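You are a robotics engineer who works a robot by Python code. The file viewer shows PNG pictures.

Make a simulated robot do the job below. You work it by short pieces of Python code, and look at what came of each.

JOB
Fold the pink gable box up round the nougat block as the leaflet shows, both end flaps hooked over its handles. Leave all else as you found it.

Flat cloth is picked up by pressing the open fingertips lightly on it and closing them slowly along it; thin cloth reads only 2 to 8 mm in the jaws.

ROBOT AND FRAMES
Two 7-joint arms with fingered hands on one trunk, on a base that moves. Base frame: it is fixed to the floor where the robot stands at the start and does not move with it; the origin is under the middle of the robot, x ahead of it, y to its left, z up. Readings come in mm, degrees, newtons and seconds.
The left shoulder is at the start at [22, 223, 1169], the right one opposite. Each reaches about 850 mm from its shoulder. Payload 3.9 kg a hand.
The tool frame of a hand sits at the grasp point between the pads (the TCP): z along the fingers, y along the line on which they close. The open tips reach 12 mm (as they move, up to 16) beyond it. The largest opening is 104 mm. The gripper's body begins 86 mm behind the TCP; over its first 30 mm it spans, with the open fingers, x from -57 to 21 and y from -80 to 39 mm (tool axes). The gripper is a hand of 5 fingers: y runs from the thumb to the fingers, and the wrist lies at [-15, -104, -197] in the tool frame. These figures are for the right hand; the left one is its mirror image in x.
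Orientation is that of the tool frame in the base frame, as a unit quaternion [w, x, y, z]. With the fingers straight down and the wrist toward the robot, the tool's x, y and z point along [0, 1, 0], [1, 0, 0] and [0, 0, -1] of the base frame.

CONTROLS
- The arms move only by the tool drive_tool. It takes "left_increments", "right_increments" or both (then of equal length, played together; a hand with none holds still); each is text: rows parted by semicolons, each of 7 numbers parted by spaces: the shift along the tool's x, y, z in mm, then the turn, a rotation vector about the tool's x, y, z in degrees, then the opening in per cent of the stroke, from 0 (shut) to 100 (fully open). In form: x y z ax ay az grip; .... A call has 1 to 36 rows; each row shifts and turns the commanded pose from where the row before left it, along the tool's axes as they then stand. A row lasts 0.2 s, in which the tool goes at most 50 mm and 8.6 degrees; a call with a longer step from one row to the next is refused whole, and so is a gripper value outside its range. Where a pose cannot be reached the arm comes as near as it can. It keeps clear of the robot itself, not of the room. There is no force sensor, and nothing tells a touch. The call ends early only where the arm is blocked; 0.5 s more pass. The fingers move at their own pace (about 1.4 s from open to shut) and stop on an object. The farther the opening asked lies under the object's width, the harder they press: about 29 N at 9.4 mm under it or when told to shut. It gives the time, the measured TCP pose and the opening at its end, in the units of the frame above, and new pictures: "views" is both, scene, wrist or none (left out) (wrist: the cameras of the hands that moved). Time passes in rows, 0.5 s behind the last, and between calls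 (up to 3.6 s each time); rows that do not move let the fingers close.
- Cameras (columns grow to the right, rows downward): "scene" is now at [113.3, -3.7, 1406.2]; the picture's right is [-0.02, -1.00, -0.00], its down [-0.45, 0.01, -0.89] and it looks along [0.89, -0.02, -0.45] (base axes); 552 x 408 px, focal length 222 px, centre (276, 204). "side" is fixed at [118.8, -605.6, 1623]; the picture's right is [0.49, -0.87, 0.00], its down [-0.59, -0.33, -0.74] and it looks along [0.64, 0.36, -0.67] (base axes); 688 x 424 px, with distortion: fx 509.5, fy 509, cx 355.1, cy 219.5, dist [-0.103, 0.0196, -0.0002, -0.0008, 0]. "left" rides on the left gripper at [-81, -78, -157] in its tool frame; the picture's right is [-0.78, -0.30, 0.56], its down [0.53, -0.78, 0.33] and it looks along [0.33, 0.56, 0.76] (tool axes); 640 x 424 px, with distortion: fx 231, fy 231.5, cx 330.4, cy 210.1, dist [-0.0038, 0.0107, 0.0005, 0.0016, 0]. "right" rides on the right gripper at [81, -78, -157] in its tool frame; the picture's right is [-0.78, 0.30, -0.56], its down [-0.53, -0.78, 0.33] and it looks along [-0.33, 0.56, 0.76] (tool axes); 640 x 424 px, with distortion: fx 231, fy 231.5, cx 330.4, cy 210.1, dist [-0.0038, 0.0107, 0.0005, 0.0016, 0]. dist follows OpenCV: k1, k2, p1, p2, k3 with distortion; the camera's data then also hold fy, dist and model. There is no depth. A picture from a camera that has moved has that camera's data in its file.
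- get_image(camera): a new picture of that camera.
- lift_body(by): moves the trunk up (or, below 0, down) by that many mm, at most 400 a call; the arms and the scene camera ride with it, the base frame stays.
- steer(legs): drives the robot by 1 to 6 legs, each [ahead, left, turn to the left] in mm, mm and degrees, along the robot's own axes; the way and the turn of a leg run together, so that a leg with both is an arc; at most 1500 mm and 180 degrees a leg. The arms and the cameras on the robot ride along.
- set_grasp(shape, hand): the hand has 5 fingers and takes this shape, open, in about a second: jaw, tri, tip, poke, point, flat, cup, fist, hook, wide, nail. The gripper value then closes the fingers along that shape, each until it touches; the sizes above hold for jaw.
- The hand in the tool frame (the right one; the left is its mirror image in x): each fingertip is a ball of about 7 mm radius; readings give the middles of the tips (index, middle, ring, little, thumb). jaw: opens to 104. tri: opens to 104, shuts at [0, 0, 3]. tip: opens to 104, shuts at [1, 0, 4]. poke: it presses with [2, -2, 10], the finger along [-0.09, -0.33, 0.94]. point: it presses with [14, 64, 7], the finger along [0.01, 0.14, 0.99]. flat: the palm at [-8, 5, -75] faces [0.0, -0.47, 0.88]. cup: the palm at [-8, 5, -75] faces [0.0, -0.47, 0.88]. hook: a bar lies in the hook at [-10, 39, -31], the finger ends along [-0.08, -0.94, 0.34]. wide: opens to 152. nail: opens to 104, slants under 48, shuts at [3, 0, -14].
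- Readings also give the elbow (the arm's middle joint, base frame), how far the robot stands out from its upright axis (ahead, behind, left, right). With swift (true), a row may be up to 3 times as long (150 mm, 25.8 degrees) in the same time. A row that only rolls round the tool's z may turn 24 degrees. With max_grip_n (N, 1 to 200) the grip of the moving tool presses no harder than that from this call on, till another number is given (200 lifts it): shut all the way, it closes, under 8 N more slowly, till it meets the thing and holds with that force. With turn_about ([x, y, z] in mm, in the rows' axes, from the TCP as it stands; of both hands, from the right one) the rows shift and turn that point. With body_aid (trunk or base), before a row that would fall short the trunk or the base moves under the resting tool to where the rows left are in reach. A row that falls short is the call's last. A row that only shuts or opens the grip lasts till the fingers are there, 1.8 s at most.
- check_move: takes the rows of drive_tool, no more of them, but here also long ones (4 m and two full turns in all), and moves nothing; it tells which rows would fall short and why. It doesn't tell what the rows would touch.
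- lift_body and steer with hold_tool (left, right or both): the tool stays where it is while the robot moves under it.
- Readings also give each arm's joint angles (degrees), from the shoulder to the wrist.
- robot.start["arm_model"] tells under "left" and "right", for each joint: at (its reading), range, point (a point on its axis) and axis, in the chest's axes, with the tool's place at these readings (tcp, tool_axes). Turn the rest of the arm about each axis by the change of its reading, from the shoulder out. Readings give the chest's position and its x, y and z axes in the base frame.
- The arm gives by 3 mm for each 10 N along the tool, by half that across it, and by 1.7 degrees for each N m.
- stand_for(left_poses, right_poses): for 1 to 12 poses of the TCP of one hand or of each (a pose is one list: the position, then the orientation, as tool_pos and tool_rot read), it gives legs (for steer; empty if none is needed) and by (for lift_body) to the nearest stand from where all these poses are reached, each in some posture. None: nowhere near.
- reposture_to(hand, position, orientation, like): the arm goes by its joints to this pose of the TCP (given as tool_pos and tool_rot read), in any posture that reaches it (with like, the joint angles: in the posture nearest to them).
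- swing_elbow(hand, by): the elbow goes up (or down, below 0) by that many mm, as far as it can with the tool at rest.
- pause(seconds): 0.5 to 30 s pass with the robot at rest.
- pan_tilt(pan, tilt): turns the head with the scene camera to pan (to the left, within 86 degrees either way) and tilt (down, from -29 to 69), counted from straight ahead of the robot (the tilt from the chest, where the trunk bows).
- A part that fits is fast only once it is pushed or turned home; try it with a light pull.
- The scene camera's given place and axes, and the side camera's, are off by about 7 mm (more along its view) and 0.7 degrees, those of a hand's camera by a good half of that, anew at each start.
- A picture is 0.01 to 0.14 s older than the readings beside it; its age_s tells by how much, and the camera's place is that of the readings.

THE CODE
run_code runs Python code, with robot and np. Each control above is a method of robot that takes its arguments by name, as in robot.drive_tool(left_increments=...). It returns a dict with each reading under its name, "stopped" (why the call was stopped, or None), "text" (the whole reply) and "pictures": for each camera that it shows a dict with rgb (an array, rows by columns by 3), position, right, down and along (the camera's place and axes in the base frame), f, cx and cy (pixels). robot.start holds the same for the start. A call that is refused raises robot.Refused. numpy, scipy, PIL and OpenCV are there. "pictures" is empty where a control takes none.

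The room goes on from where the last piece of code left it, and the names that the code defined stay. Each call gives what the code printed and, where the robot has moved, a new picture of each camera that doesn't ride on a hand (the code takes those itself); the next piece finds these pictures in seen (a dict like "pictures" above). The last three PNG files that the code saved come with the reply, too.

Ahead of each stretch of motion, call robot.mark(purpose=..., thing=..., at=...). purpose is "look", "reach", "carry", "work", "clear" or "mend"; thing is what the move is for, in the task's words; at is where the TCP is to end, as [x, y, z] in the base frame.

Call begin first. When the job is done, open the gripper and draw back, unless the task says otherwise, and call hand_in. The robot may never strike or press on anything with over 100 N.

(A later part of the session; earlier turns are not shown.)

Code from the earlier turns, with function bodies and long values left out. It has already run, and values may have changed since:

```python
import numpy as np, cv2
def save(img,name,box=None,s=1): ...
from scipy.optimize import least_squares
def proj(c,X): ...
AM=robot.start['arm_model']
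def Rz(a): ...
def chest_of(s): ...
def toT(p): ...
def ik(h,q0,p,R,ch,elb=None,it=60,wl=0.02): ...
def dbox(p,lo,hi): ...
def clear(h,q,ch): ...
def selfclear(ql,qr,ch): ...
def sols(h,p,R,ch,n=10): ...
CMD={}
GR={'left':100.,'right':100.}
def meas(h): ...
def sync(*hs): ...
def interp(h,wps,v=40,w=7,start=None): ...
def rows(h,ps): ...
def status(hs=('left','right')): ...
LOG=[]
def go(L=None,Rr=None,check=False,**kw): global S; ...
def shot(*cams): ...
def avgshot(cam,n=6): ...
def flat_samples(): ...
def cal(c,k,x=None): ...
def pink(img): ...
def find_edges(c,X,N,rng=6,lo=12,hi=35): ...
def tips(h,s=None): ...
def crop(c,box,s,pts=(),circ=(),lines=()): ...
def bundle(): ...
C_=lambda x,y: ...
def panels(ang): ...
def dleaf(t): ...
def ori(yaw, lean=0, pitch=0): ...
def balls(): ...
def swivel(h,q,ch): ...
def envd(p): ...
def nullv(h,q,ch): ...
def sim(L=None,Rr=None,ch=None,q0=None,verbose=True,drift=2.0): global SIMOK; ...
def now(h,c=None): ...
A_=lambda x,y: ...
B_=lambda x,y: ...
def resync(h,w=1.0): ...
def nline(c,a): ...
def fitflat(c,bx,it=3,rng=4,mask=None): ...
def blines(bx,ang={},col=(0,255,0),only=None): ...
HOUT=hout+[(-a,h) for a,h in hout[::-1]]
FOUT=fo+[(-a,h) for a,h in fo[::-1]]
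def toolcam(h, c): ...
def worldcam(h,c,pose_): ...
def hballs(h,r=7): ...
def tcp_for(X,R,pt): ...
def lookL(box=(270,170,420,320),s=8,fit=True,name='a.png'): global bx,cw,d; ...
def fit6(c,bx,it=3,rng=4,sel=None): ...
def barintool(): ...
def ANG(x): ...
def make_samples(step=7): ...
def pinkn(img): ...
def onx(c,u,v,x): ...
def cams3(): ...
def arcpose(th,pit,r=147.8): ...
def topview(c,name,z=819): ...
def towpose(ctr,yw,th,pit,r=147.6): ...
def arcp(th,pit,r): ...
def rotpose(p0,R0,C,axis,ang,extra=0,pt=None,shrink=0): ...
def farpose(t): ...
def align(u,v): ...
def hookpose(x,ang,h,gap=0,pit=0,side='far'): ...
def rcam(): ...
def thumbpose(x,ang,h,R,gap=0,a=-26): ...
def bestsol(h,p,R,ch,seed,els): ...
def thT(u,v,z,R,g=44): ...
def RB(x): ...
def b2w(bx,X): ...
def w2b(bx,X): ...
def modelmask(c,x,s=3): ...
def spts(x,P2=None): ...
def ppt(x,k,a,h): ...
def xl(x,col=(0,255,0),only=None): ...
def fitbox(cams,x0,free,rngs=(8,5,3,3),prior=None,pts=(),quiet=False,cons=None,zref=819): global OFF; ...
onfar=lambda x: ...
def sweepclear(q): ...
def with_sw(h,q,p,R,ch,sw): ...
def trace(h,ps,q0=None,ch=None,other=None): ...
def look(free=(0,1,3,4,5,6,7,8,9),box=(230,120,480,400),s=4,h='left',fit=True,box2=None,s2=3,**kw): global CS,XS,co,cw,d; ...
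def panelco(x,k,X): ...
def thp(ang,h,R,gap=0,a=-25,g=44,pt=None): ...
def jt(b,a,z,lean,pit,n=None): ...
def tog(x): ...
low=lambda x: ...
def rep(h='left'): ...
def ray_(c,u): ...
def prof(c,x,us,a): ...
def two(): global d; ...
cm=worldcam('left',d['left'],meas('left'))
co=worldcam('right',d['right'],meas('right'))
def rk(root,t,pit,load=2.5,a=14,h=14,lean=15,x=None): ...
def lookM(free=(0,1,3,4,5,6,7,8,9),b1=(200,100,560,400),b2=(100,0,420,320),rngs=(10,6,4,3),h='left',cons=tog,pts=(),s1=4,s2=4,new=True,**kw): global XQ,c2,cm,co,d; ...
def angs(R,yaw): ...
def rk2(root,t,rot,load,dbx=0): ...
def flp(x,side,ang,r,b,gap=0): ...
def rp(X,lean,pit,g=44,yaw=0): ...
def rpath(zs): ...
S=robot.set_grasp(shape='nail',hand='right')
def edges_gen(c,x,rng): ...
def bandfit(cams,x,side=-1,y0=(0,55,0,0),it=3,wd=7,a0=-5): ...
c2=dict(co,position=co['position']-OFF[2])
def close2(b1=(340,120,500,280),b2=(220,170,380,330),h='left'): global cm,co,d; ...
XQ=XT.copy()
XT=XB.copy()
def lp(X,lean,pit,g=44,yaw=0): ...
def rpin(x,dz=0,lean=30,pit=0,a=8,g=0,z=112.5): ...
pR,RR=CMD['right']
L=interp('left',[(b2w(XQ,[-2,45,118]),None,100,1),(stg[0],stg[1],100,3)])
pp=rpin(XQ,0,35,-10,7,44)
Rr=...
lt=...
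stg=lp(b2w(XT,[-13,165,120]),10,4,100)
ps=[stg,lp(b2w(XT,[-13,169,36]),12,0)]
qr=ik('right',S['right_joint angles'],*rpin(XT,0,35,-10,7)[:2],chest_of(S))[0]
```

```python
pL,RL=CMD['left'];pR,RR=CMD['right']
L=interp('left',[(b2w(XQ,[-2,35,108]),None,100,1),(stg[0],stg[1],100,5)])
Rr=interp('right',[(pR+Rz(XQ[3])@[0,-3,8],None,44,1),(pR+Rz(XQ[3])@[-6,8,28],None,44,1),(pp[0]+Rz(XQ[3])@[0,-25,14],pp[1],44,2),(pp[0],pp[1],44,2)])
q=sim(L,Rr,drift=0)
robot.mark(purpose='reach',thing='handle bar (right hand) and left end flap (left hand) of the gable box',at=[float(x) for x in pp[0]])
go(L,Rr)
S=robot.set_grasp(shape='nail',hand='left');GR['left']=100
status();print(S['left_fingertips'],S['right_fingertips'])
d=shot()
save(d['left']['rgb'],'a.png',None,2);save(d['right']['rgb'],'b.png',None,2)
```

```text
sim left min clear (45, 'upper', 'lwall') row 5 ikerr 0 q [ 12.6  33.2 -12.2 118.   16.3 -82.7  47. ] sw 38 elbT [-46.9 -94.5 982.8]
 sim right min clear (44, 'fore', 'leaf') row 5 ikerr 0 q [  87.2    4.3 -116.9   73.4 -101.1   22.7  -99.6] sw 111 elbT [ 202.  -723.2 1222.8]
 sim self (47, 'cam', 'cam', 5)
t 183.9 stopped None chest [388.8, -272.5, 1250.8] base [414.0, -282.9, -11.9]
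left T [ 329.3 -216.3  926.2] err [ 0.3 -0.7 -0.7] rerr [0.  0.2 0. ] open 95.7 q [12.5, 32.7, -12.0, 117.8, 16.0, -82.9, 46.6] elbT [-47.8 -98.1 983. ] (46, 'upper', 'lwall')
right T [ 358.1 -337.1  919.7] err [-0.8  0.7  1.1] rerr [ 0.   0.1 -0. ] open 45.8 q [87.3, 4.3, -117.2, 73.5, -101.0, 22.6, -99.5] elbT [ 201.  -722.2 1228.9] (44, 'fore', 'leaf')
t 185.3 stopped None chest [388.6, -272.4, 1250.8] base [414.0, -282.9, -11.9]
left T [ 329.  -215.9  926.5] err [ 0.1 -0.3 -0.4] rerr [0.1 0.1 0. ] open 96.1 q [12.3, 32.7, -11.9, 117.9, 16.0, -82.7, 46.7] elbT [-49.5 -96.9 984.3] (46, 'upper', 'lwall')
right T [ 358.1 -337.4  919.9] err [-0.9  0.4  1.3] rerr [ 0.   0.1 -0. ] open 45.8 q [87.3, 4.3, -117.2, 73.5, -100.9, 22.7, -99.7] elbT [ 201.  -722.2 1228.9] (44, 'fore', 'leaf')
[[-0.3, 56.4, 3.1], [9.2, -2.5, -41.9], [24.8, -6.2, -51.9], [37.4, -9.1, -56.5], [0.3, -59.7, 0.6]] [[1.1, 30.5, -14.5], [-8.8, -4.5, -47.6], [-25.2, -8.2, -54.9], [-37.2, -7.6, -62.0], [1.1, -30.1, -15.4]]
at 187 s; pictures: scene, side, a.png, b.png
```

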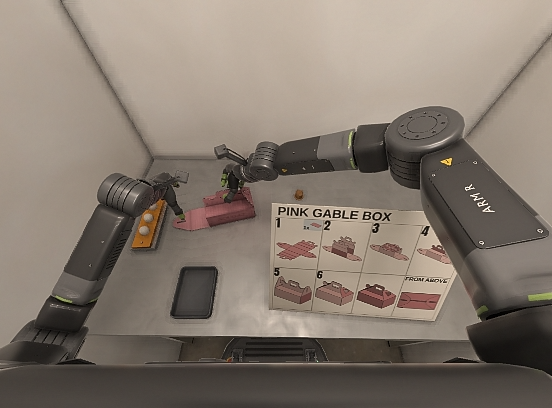

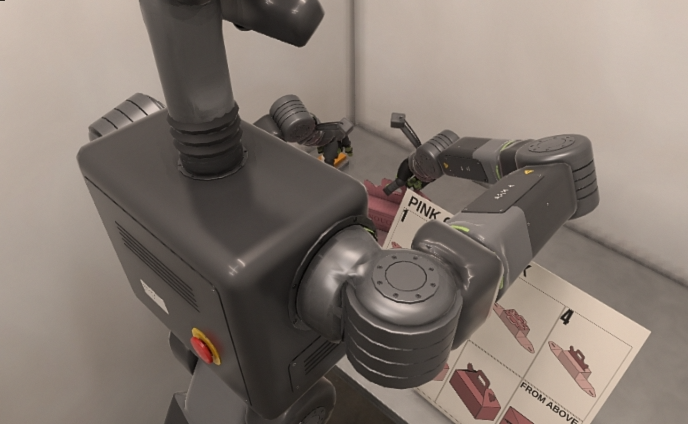

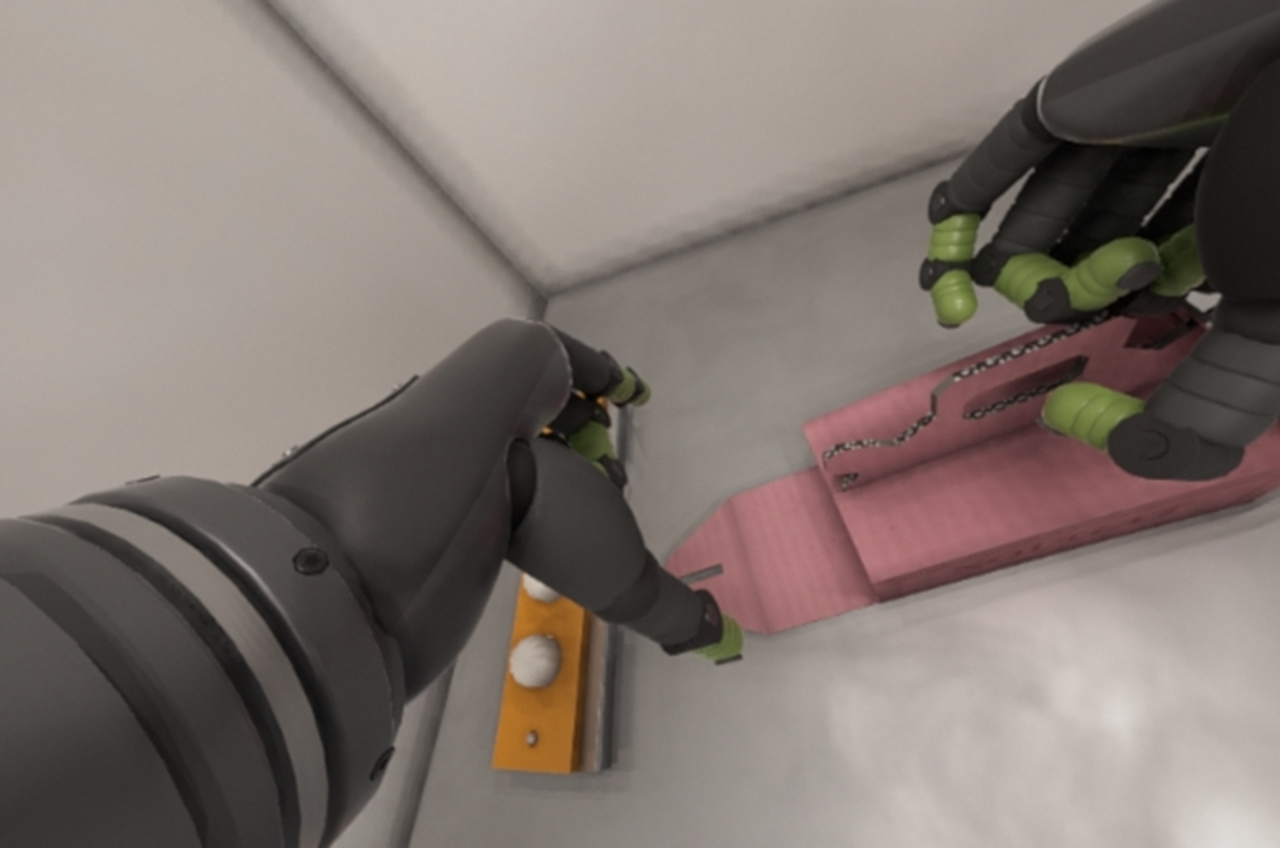

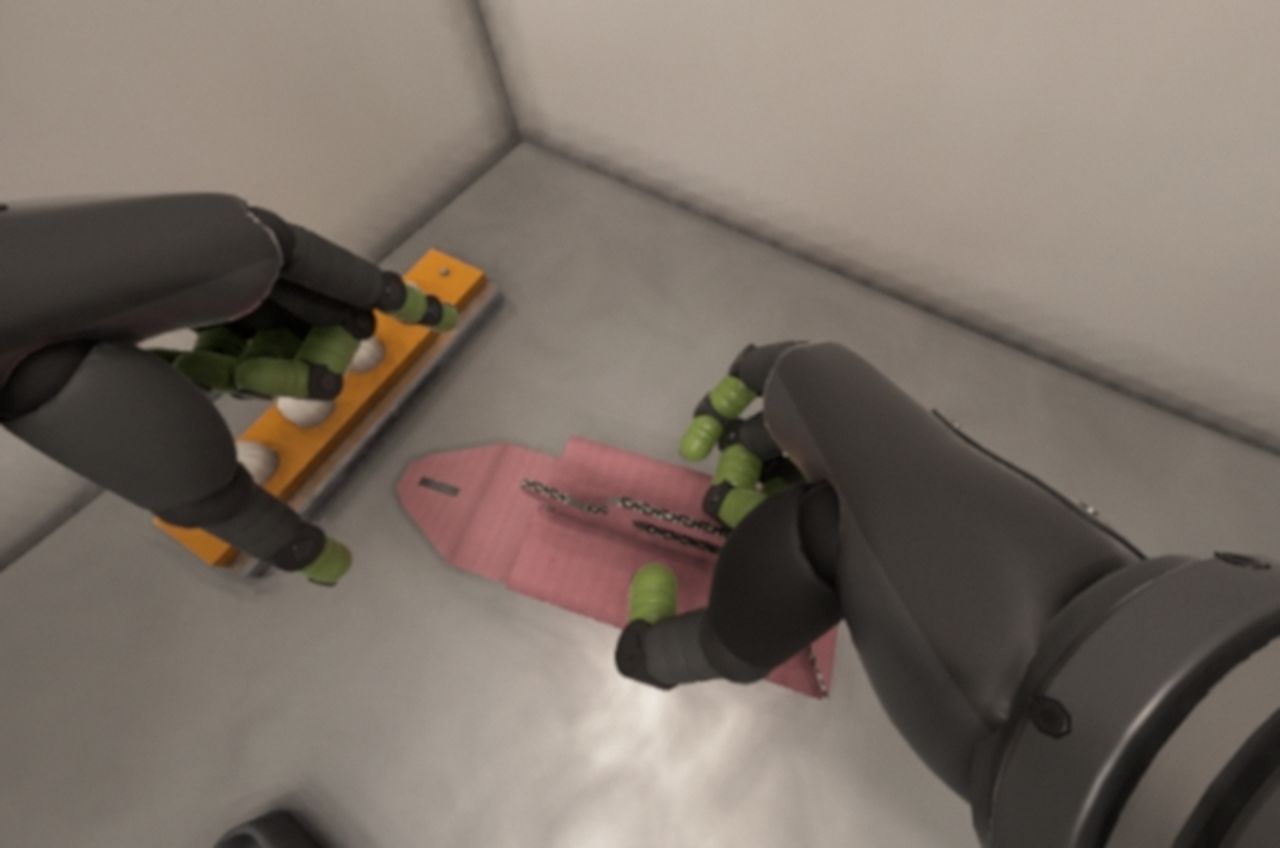

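```python
X0=XQ.copy()
SKIP=set()
lookM(free=(0,1,3,5,8,6,9,10,11),b1=(180,170,440,360),b2=(310,110,640,340),h='right',s1=4,s2=3.5)
save(np.concatenate([crop(cm,(240,190,400,330),6),crop(co,(440,110,600,250),6)],1),'c.png')
```

```text
right noise 4.39688304274179
left noise 3.895504438882162
box [ 933.2 -239.   819.     2.7] T [ 360.1 -346.7  819. ] near [ 90.1 171.8  84.5] far [ 89.9 173.9  96.3] left [0.5 2.7] right [ 89.1 127.7] tilt [0. 0.] n [88, 116, 92] med 0.23 off [-0.2 -1.2  0.  -1.   0.7 -3. ]
balls [array([ 2.6, 44.1, 38.4]), array([-25. ,  74.1,  10.9]), array([-42.7,  71.8,   6.6]), array([-56.6,  70.6,   7.1]), array([  1.2,  61.1, -19.7])]
roots/ears [array([-1.3, 60.3]), array([ 1.3, 58.8]), array([-4.8, 96.1]), array([-2.7, 94.6])] tcp [  0.4   9.5 100.9]
at 193 s; pictures: a.png, b.png, c.png
```

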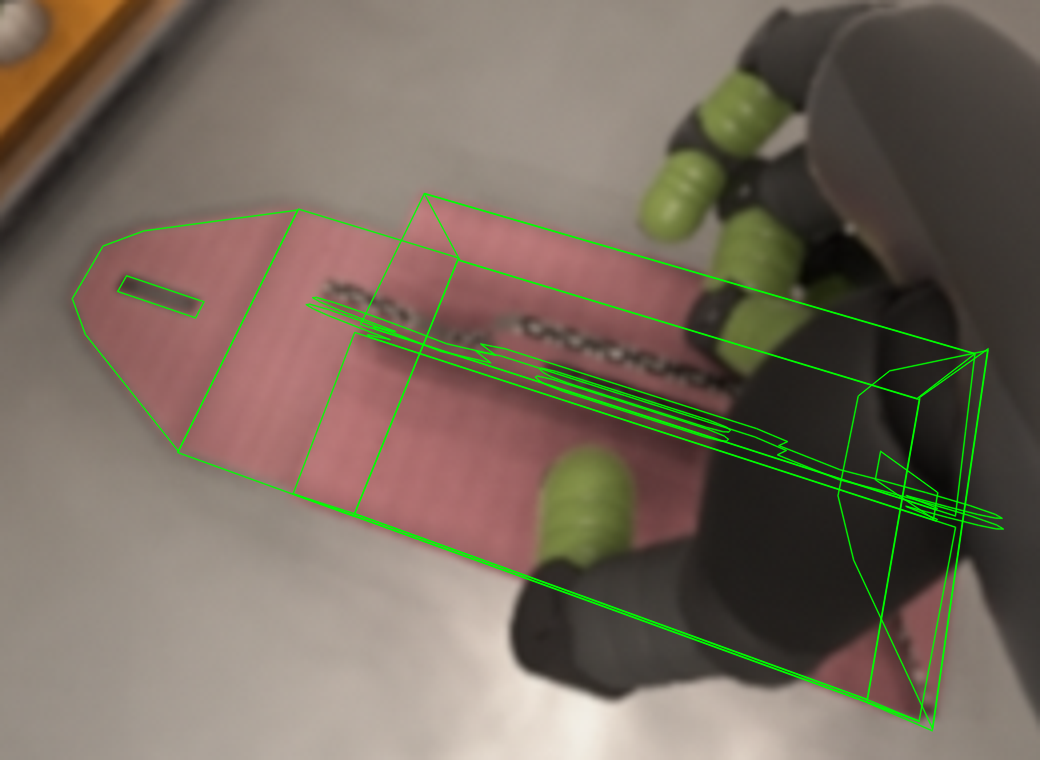

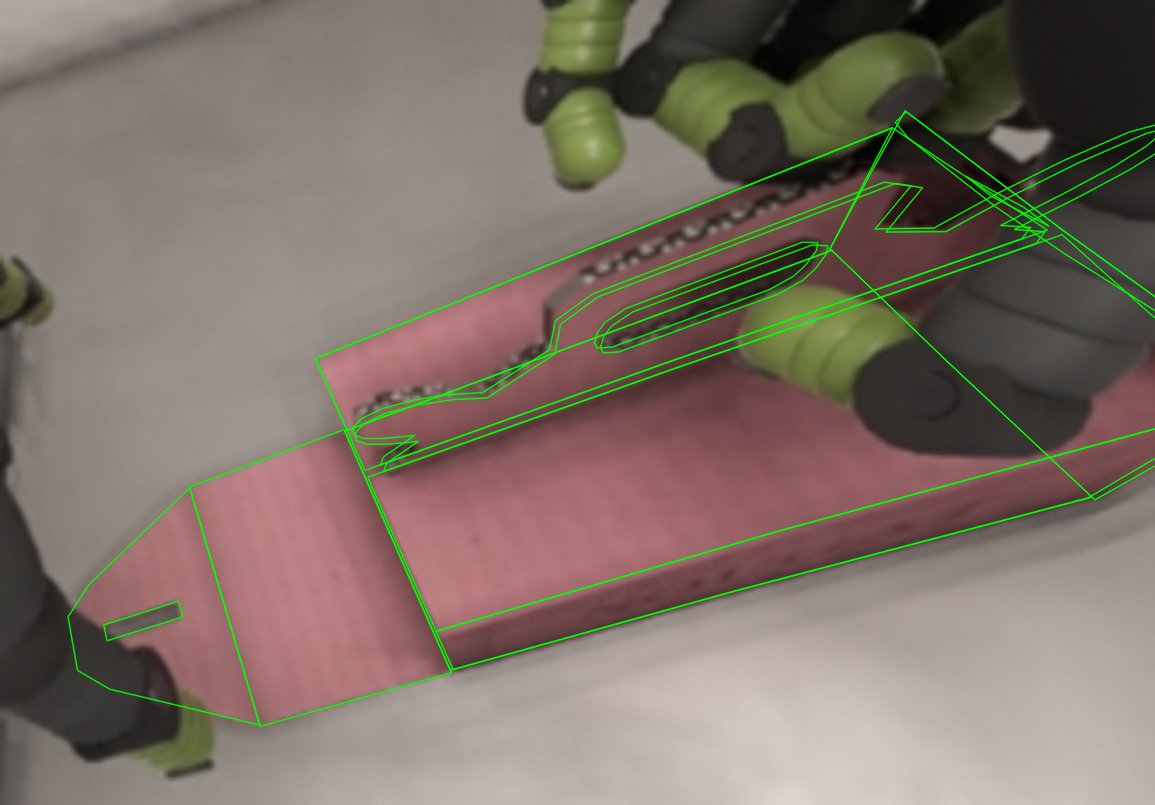

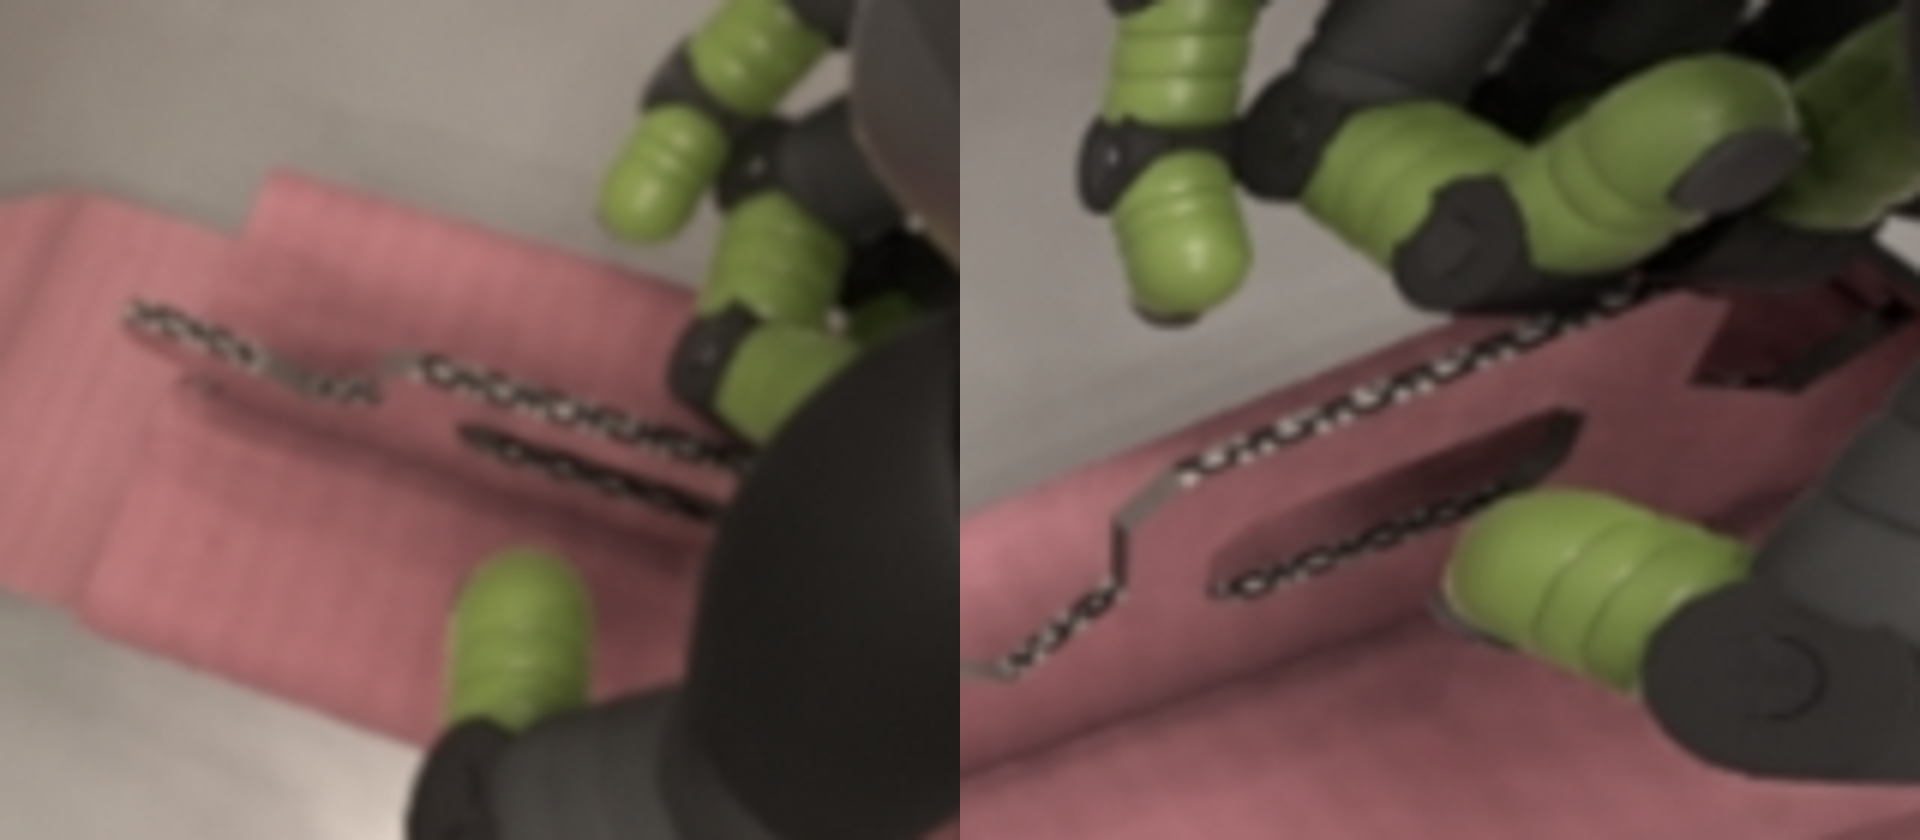

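```python
y,ln=bandfit([cm,c2],XQ,side=1,y0=(0,59,0,0))
XH=XQ.copy()
save(np.concatenate([crop(cm,(240,190,400,330),6,lines=ln),crop(c2,(440,110,600,250),6,lines=ln)],1),'c.png')
def tri(cs,us):
    r_=least_squares(lambda X:np.concatenate([proj(c,X)[0]-np.array(u) for c,u in zip(cs,us)]),b2w(XQ,[0,0,120]))
    return r_.x,r_.fun
for nm,u1,u2 in [('midDIP',(240+712/6,190+365/6),(440+(1465-960)/6,110+245/6)),('midPIP',(240+755/6,190+165/6),(440+(1295-960)/6,110+140/6)),('idx',(240+648/6,190+195/6),(440+(1185-960)/6,110+255/6))]:
    X,r_=tri([cm,c2],[u1,u2]);print(nm,w2b(XQ,X),r_,meas('right')[1].T@(X-meas('right')[0]))
print([w2b(XQ,meas('right')[0]+meas('right')[1]@np.array(t)) for t in S['right_fingertips']])
save(crop(co,(500,100,640,220),8),'a.png');save(crop(d['scene'],(170,140,290,240),8),'b.png')
```

```text
ears: b 0.34 root z 55.14 tilt 0.8 da -0.1 n [39, 39] med 0.192
midDIP [  9.9 -11.6 122.3] [-0.1 -0.4  0.3  0.2] [ -4.4   5.3 -30.8]
midPIP [ 38.5 -10.6 115.9] [ 0.3  1.1 -0.8 -0.7] [ -4.6  34.6 -29.4]
idx [ 34.9   3.  106.7] [ 0.  0. -0. -0.] [  1.   32.9 -13.6]
[array([ 32.7,   2.6, 107.9]), array([  2.4, -25. , 135.1]), array([ -1.6, -42.7, 132.4]), array([ -1. , -56.6, 131.2]), array([-26.8,   1.2, 119.2])]
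at 193 s; pictures: c.png, a.png, b.png
```

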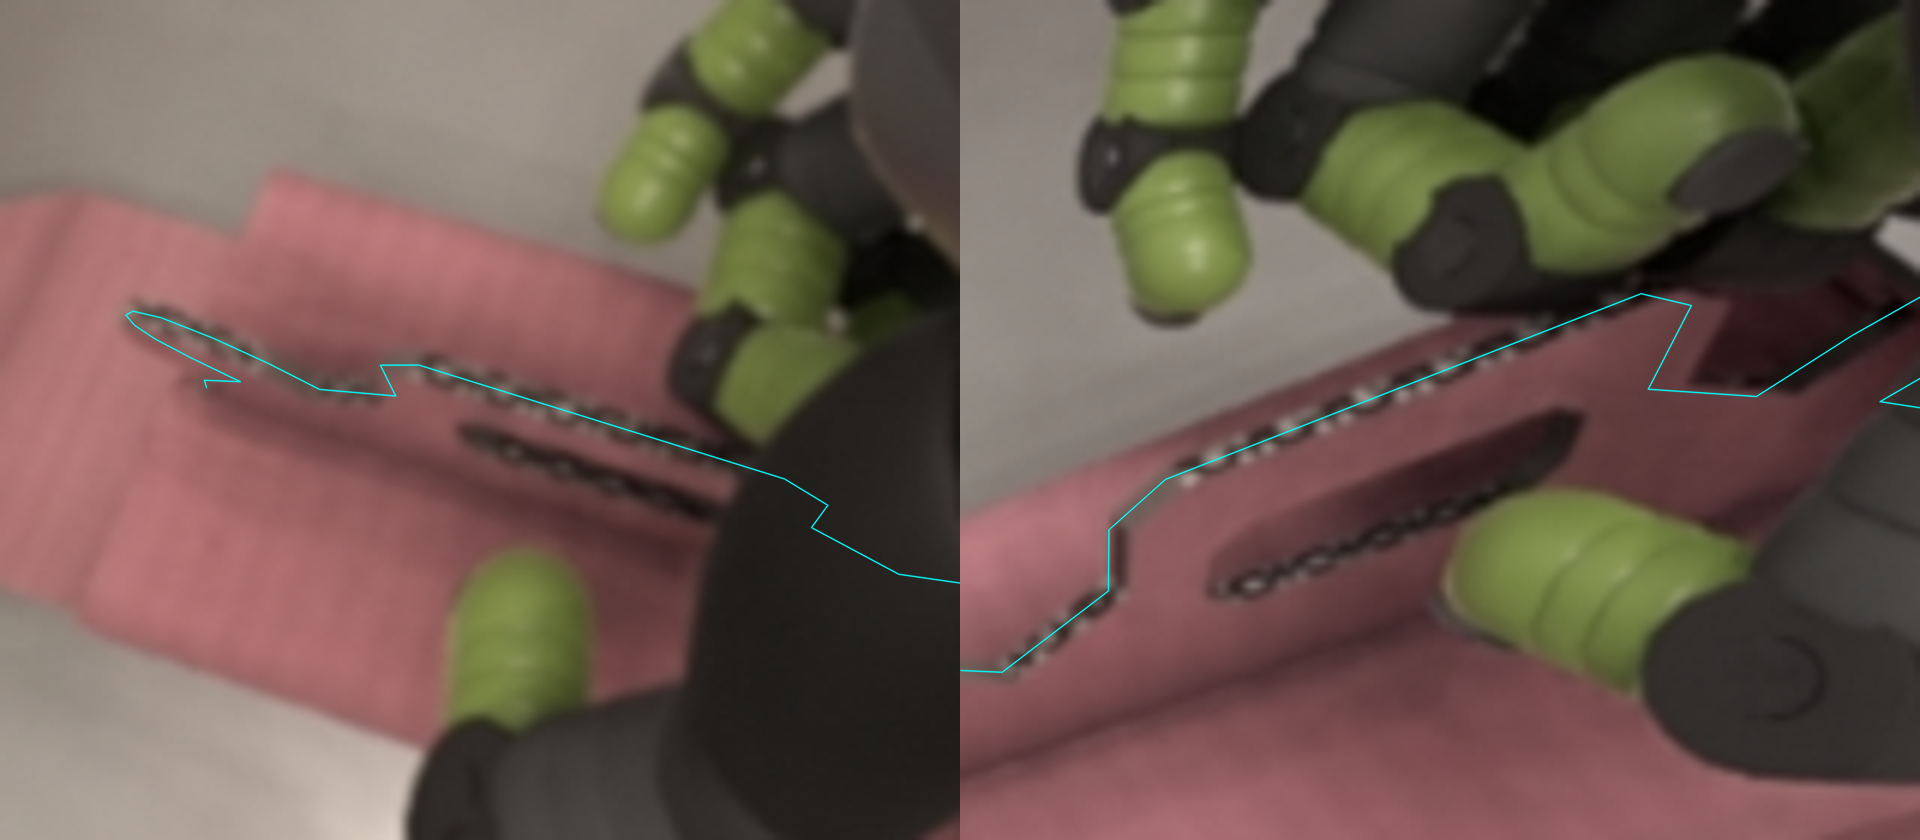

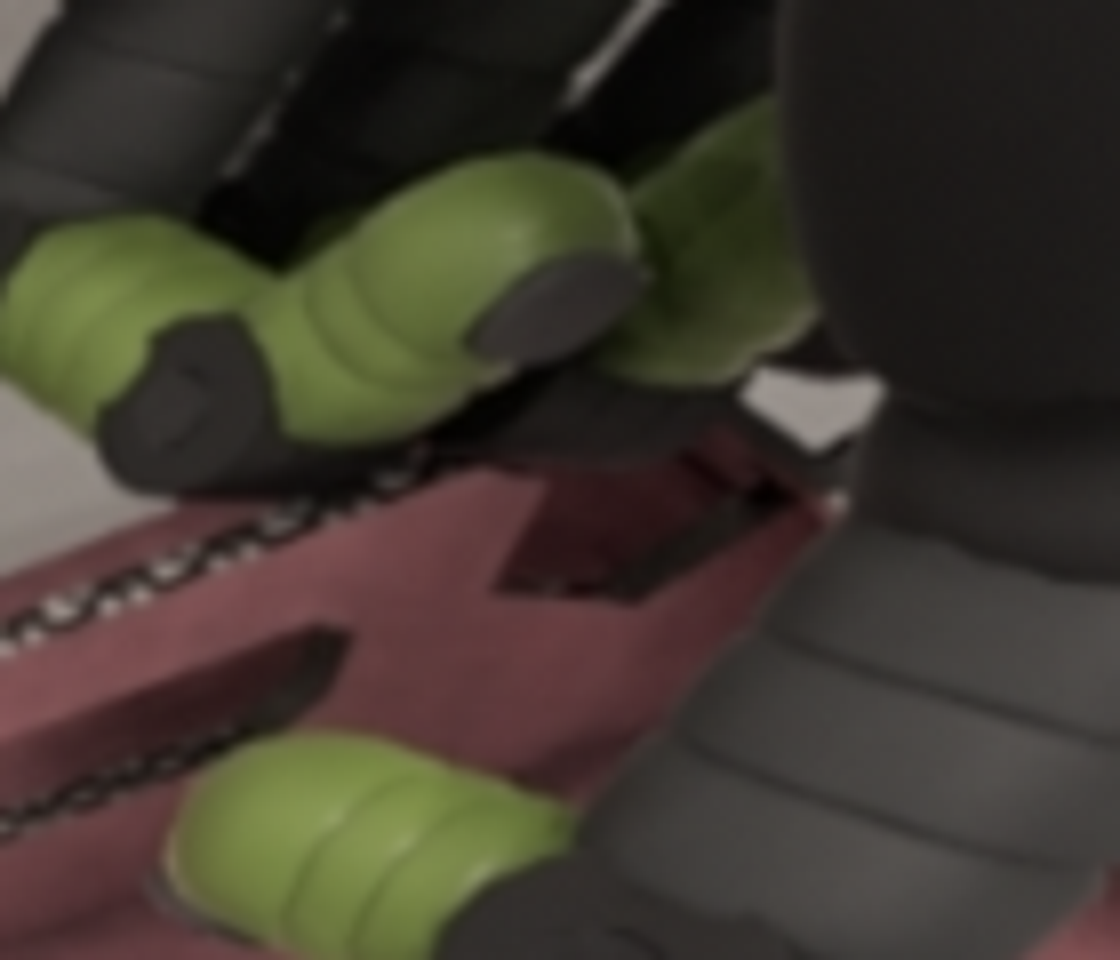

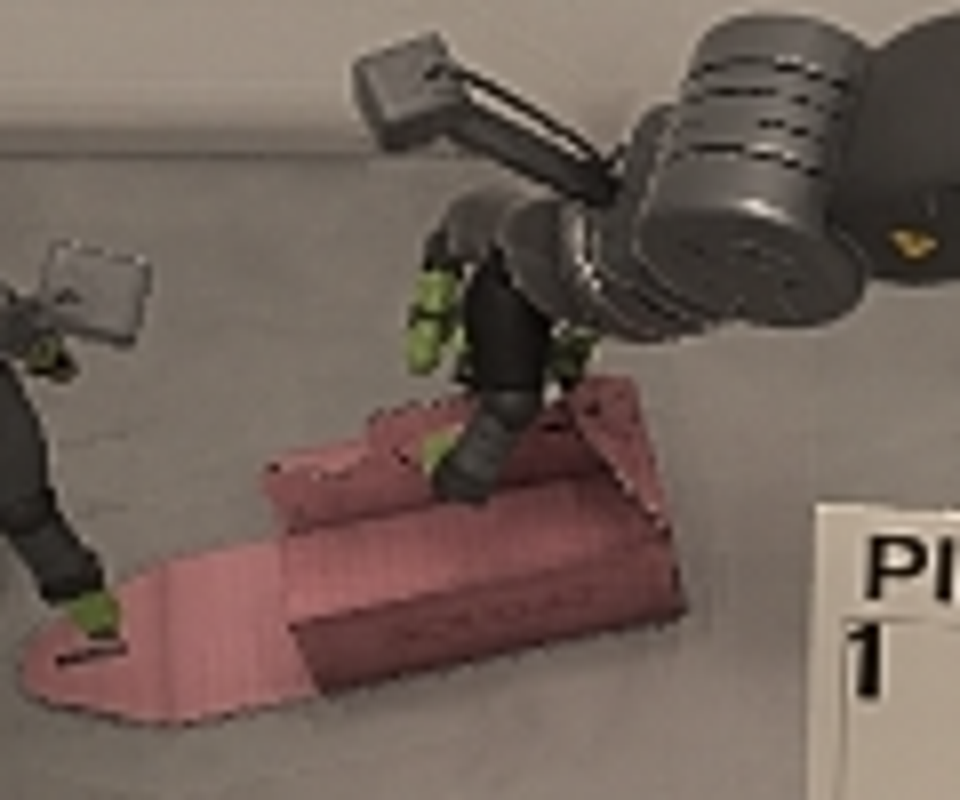

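```python
cs=cal(d['scene'],'scene');cs=dict(cs,position=cs['position']-OFF[1])
ims=[]
def fl(x,a):
    xx=x.copy();xx[13]=a;return blines(xx,ANG(xx),{105:(255,255,0),115:(0,255,255),127:(0,255,0)}[a],['rightflap'])
ln=sum([fl(XQ,a) for a in (105,115,127)],[])
save(np.concatenate([crop(cm,(360,280,440,360),10,lines=ln),crop(cm,(360,280,440,360),10)],1),'a.png')
save(np.concatenate([crop(cs,(220,175,270,225),16,lines=ln),crop(cs,(220,175,270,225),16)],1),'b.png')
for dd in LOG:
    s=dd['S']
    for h in ('left','right'):
        t=s.get(h+'_fingertips')
        if t and t[1][2]<-30 and s[h+'_opening']<15: print(s['t'],h,s[h+'_opening'],t)
chn=chest_of(S)
for le in (15,20,25,30):
    for pit in (-15,-10,0):
        o=[]
        for X_,dz in ((XQ,0),(XT,0)):
            q_,e=ik('right',S['right_joint angles'],*rpin(X_,dz,le,pit,0)[:2],chn);o.append((clear('right',q_,chn)[0],round(e,1)))
        ql=np.array(S['left_joint angles'])
        for p_ in ps: ql=ik('left',ql,p_[0],p_[1],chn)[0];o.append(selfclear(ql,q_,chn)[0])
        print(le,pit,o,np.round(q_))
```

```text
46.6 left 11.4 [[-4.1, 9.2, -13.4], [8.5, -3.9, -48.5], [24.7, -7.0, -55.4], [36.2, -8.2, -61.5], [-3.5, -18.3, -15.5]]
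46.6 left 11.4 [[-4.1, 9.2, -13.4], [8.5, -3.9, -48.5], [24.7, -7.0, -55.4], [36.2, -8.2, -61.5], [-3.5, -18.3, -15.5]]
48.1 left 3.6 [[-4.3, 3.7, -15.5], [8.7, -3.6, -55.6], [24.1, -6.1, -62.1], [36.3, -6.7, -68.5], [-2.6, -10.7, -15.2]]
50.5 left 12.2 [[-4.1, 8.8, -15.0], [7.2, -4.3, -46.3], [25.5, -7.0, -54.9], [35.1, -7.6, -62.4], [-1.7, -18.6, -15.4]]
52.2 left 7.2 [[-2.7, 9.5, -13.2], [8.4, -2.5, -56.8], [25.2, -4.7, -64.4], [36.5, -5.8, -68.2], [-2.0, -15.2, -13.8]]
53.8 left 7.3 [[-3.8, 10.4, -12.8], [8.4, -2.5, -56.8], [25.2, -4.7, -64.4], [36.5, -5.8, -68.2], [-2.0, -15.2, -13.8]]
56.3 left 7.2 [[-3.8, 10.4, -12.8], [8.4, -2.5, -56.8], [25.2, -4.7, -64.4], [36.5, -5.8, -68.2], [-1.0, -15.0, -14.2]]
58.5 left 7.2 [[-3.8, 10.4, -12.8], [8.4, -2.5, -56.8], [25.2, -4.7, -64.4], [36.5, -5.8, -68.2], [-3.3, -15.3, -13.7]]
60.3 left 3.5 [[-3.4, 4.5, -15.7], [7.8, -2.6, -55.2], [24.5, -7.6, -62.4], [35.4, -7.0, -68.3], [-3.0, -12.0, -16.2]]
66.0 left 9.3 [[-3.3, 9.1, -14.2], [9.0, -4.2, -54.3], [25.4, -8.2, -62.7], [35.6, -7.6, -66.9], [-3.1, -14.0, -14.6]]
68.0 left 9.0 [[-3.3, 9.1, -14.2], [8.8, -2.7, -57.8], [25.3, -6.4, -64.1], [37.3, -6.1, -68.8], [-3.1, -14.0, -14.6]]
70.7 left 8.9 [[-3.6, 10.5, -13.4], [8.8, -2.7, -57.8], [25.3, -6.4, -64.1], [37.3, -6.1, -68.8], [-3.1, -14.0, -14.6]]
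72.6 left 8.9 [[-3.6, 10.5, -13.4], [8.8, -2.7, -57.8], [25.3, -6.4, -64.1], [37.3, -6.1, -68.8], [-3.1, -14.0, -14.6]]
102.3 right 0.0 [[2.1, 1.5, 3.5], [-8.3, -4.5, -48.0], [-25.3, -7.0, -55.7], [-37.4, -8.3, -61.5], [5.1, -2.7, -41.1]]
105.0 right 0.0 [[3.2, -0.9, 3.0], [-8.3, -4.5, -48.0], [-25.3, -7.0, -55.7], [-37.4, -8.3, -61.5], [6.5, -4.4, -40.9]]
107.9 right 0.0 [[1.9, -0.3, 2.7], [-8.3, -4.5, -48.0], [-25.3, -7.0, -55.7], [-37.4, -8.3, -61.5], [6.5, -4.4, -40.9]]
108.8 right 0.0 [[1.9, 0.7, 2.9], [-8.3, -4.5, -48.0], [-25.3, -7.0, -55.7], [-37.4, -8.3, -61.5], [6.5, -4.4, -40.9]]
111.6 right 0.0 [[1.9, 0.7, 2.9], [-8.3, -4.5, -48.0], [-25.3, -7.0, -55.7], [-37.4, -8.3, -61.5], [6.5, -4.4, -40.9]]
119.4 right 0.0 [[1.6, 1.7, 4.5], [-8.3, -4.5, -48.0], [-25.3, -7.0, -55.7], [-37.4, -8.3, -61.5], [6.5, -4.4, -40.9]]
120.2 right 0.0 [[1.6, 1.7, 4.5], [-8.3, -4.5, -48.0], [-25.3, -7.0, -55.7], [-37.4, -8.3, -61.5], [6.5, -4.4, -40.9]]
120.2 right 0.0 [[1.6, 1.7, 4.5], [-8.3, -4.5, -48.0], [-25.3, -7.0, -55.7], [-37.4, -8.3, -61.5], [6.5, -4.4, -40.9]]
122.6 right 0.0 [[1.7, 3.6, 4.3], [-8.3, -4.5, -48.0], [-25.3, -7.0, -55.7], [-37.4, -8.3, -61.5], [6.5, -4.4, -40.9]]
122.6 right 0.0 [[1.7, 3.6, 4.3], [-8.3, -4.5, -48.0], [-25.3, -7.0, -55.7], [-37.4, -8.3, -61.5], [6.5, -4.4, -40.9]]
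124.4 right 0.0 [[1.9, 4.1, 4.1], [-8.3, -4.5, -48.0], [-25.3, -7.0, -55.7], [-37.4, -8.3, -61.5], [6.5, -4.4, -40.9]]
125.4 right 0.0 [[1.4, 2.9, 4.1], [-8.3, -4.5, -48.0], [-25.3, -7.0, -55.7], [-37.4, -8.3, -61.5], [6.5, -4.4, -40.9]]
126.5 right 0.0 [[2.2, 2.8, 3.8], [-8.3, -4.5, -48.0], [-25.3, -7.0, -55.7], [-37.4, -8.3, -61.5], [6.5, -4.4, -40.9]]
128.2 right 0.0 [[2.3, 3.2, 4.3], [-8.3, -4.5, -48.0], [-25.3, -7.0, -55.7], [-37.4, -8.3, -61.5], [6.5, -4.4, -40.9]]
129.7 right 0.0 [[2.1, 2.2, 4.5], [-8.3, -4.5, -48.0], [-25.3, -7.0, -55.7], [-37.4, -8.3, -61.5], [6.5, -4.4, -40.9]]
129.7 right 0.0 [[2.1, 2.2, 4.5], [-8.3, -4.5, -48.0], [-25.3, -7.0, -55.7], [-37.4, -8.3, -61.5], [6.5, -4.4, -40.9]]
131.3 right 0.0 [[2.2, 1.4, 3.0], [-8.3, -4.5, -48.0], [-25.3, -7.0, -55.7], [-37.4, -8.3, -61.5], [6.5, -4.4, -40.9]]
131.3 right 0.0 [[2.2, 1.4, 3.0], [-8.3, -4.5, -48.0], [-25.3, -7.0, -55.7], [-37.4, -8.3, -61.5], [6.5, -4.4, -40.9]]
133.9 right 0.0 [[2.2, 1.4, 3.0], [-8.3, -4.5, -48.0], [-25.3, -7.0, -55.7], [-37.4, -8.3, -61.5], [6.5, -4.4, -40.9]]
133.9 right 0.0 [[2.2, 1.4, 3.0], [-8.3, -4.5, -48.0], [-25.3, -7.0, -55.7], [-37.4, -8.3, -61.5], [6.5, -4.4, -40.9]]
135.5 right 0.0 [[2.2, 1.4, 3.0], [-8.3, -4.5, -48.0], [-25.3, -7.0, -55.7], [-37.4, -8.3, -61.5], [6.5, -4.4, -40.9]]
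137.0 right 0.0 [[2.2, 1.4, 3.0], [-8.3, -4.5, -48.0], [-25.3, -7.0, -55.7], [-37.4, -8.3, -61.5], [6.5, -4.4, -40.9]]
137.0 right 0.0 [[2.2, 1.4, 3.0], [-8.3, -4.5, -48.0], [-25.3, -7.0, -55.7], [-37.4, -8.3, -61.5], [6.5, -4.4, -40.9]]
139.0 right 0.0 [[2.2, 1.4, 3.0], [-8.3, -4.5, -48.0], [-25.3, -7.0, -55.7], [-37.4, -8.3, -61.5], [6.5, -4.4, -40.9]]
15 -15 [(64, np.float64(0.0)), (74, np.float64(0.0)), 30, 75, 78, 59, 44, 40, 41, 51] [  93.   -1. -120.   68.  -86.   39. -122.]
15 -10 [(54, np.float64(0.0)), (56, np.float64(0.0)), 24, 70, 72, 52, 35, 28, 28, 37] [  94.    0. -123.   73.  -95.   34. -112.]
15 0 [(26, np.float64(0.0)), (23, np.float64(0.0)), 20, 62, 63, 42, 21, 8, 4, 11] [  94.    2. -124.   81. -124.   31.  -87.]
20 -15 [(63, np.float64(0.0)), (71, np.float64(0.0)), 43, 86, 90, 72, 56, 50, 49, 58] [  91.    2. -119.   68.  -84.   36. -123.]
20 -10 [(51, np.float64(0.0)), (55, np.float64(0.0)), 38, 82, 84, 65, 48, 39, 37, 45] [  93.    2. -122.   73.  -94.   30. -113.]
20 0 [(20, np.float64(0.0)), (25, np.float64(0.0)), 34, 75, 75, 55, 35, 21, 16, 21] [  92.    5. -122.   81. -125.   27.  -87.]
25 -15 [(60, np.float64(0.0)), (67, np.float64(0.0)), 57, 98, 101, 84, 68, 60, 58, 65] [  89.    4. -117.   69.  -83.   33. -124.]
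25 -10 [(46, np.float64(0.0)), (56, np.float64(0.0)), 52, 93, 96, 77, 60, 50, 47, 53] [  91.    5. -120.   74.  -92.   27. -114.]
25 0 [(18, np.float64(0.0)), (31, np.float64(0.0)), 49, 87, 88, 69, 49, 35, 29, 31] [  90.    8. -121.   81. -126.   24.  -87.]
30 -15 [(56, np.float64(0.0)), (62, np.float64(0.0)), 70, 109, 112, 95, 80, 71, 68, 73] [  87.    6. -115.   69.  -81.   31. -126.]
30 -10 [(43, np.float64(0.0)), (56, np.float64(0.0)), 66, 105, 107, 90, 73, 62, 58, 62] [  89.    7. -118.   74.  -90.   24. -117.]
30 0 [(19, np.float64(0.0)), (36, np.float64(0.0)), 63, 99, 100, 82, 63, 48, 41, 41] [  88.   10. -119.   80. -126.   20.  -88.]
at 193 s; pictures: a.png, b.png
```

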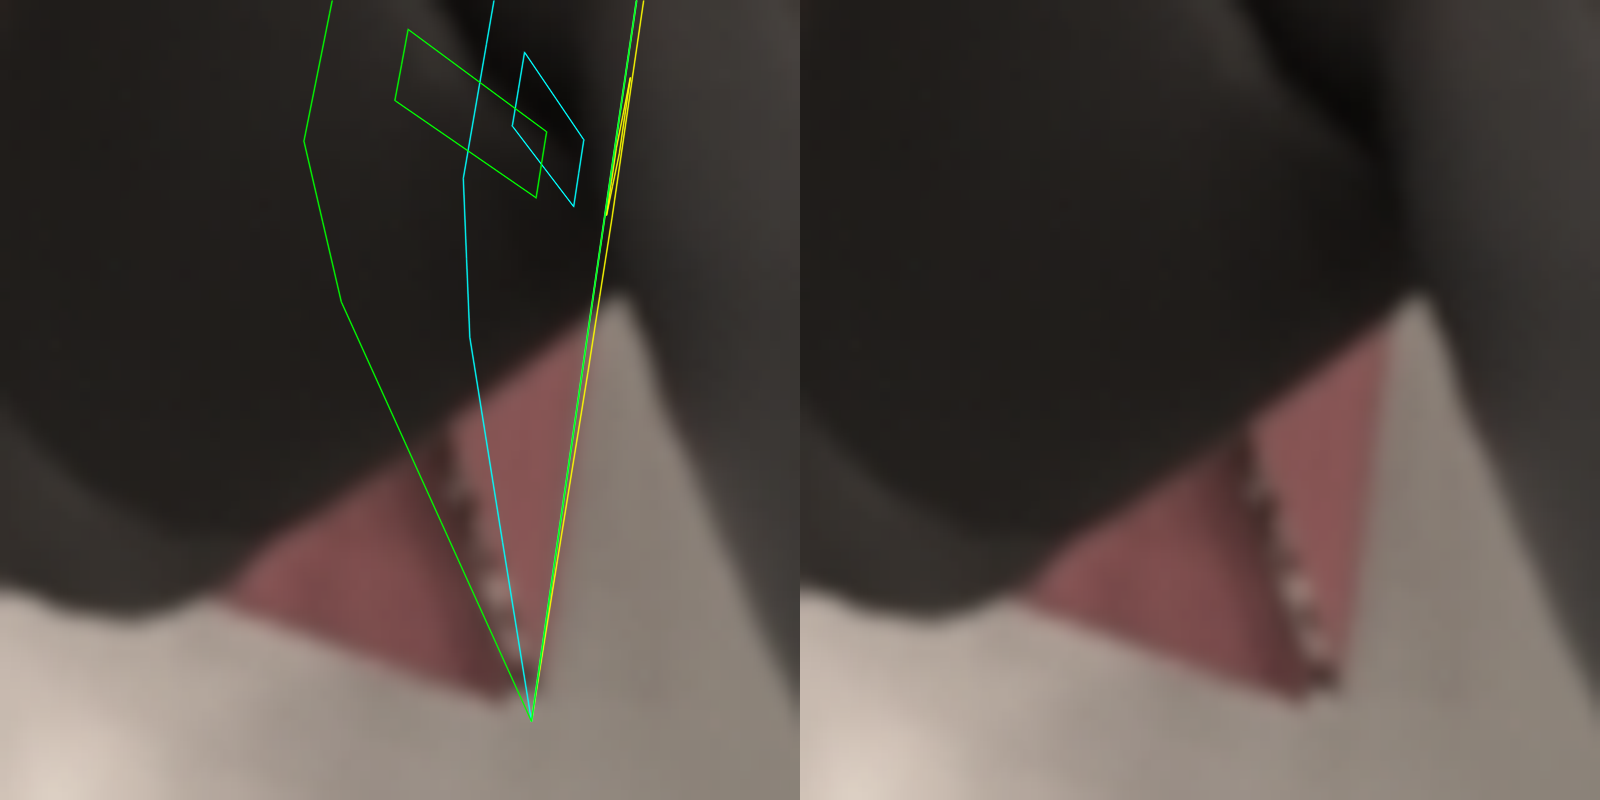

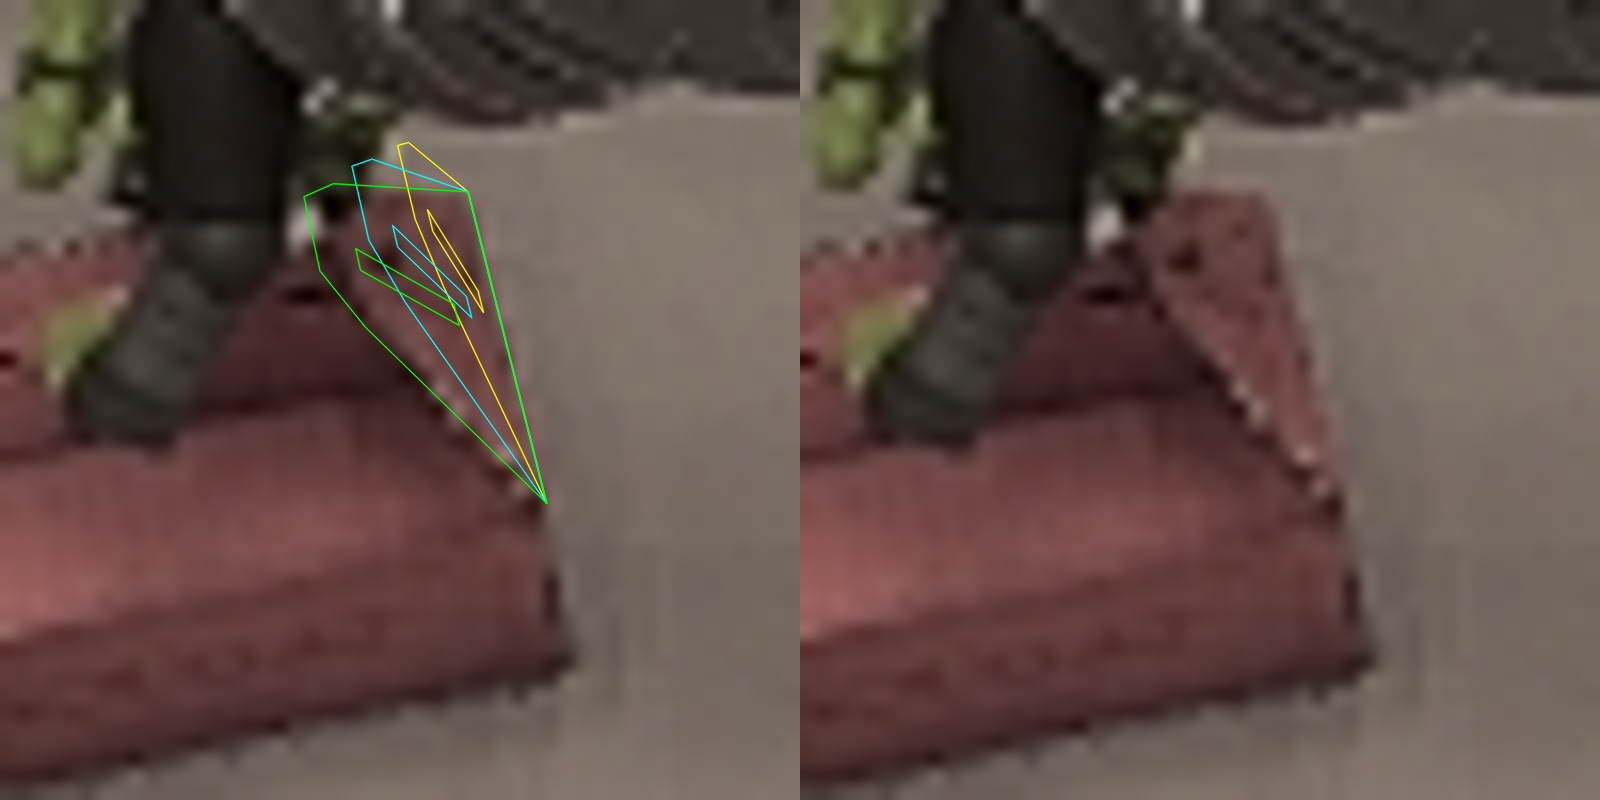

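```python
NP=np.array([3,-2.5,-14.5])
XP=XQ.copy();XP[4:10]=[90,176,90,90,176,90];XP[12:14]=[89.5,122]
pin=rpin(XP,0,25,-12,2,44,110.5)
p1=(pin[0]+[0,0,2.5],pin[1],44)
print(w2b(XP,CMD['right'][0]+CMD['right'][1]@NP),w2b(XP,pin[0]+pin[1]@NP))
Rr=interp('right',[(p1[0],p1[1],44,2)])+[(pin[0],pin[1],0)]*6
sim(None,Rr,drift=0)
robot.mark(purpose='reach',thing='handle bar of the gable box',at=[float(x) for x in pin[0]])
go(None,Rr,max_grip_n=18)
print(S['right_fingertips'])
close2(b1=(240,170,400,330),b2=(440,90,600,250),h='right')
```

```text
[  1.2   3.2 113.4] [  0.    2.  110.5]
 sim right min clear (50, 'wrist', 'leaf') row 0 ikerr 0 q [  90.1   -0.1 -118.9   70.8  -97.    31.3 -103.3] sw 115 elbT [ 201.  -696.2 1241. ]
 sim self (26, 'cam', 'cam', 1)
t 195.6 stopped None chest [388.7, -272.1, 1250.8] base [414.0, -282.9, -11.9]
right T [ 358.2 -340.9  915. ] err [0.1 0.7 0.1] rerr [-0.2 -0.  -0. ] open 4.4 q [90.1, -0.2, -118.7, 71.2, -97.8, 31.7, -102.5] elbT [ 201.4 -699.3 1240.6] (52, 'fore', 'leaf')
[[3.9, 5.6, -12.9], [-8.8, -4.5, -47.6], [-24.9, -6.9, -55.4], [-37.5, -8.4, -60.9], [2.0, -13.8, -14.2]]
right noise 1.7691363553912833
left noise 1.119460197755935
at 200 s; pictures: scene, side, c.png
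```

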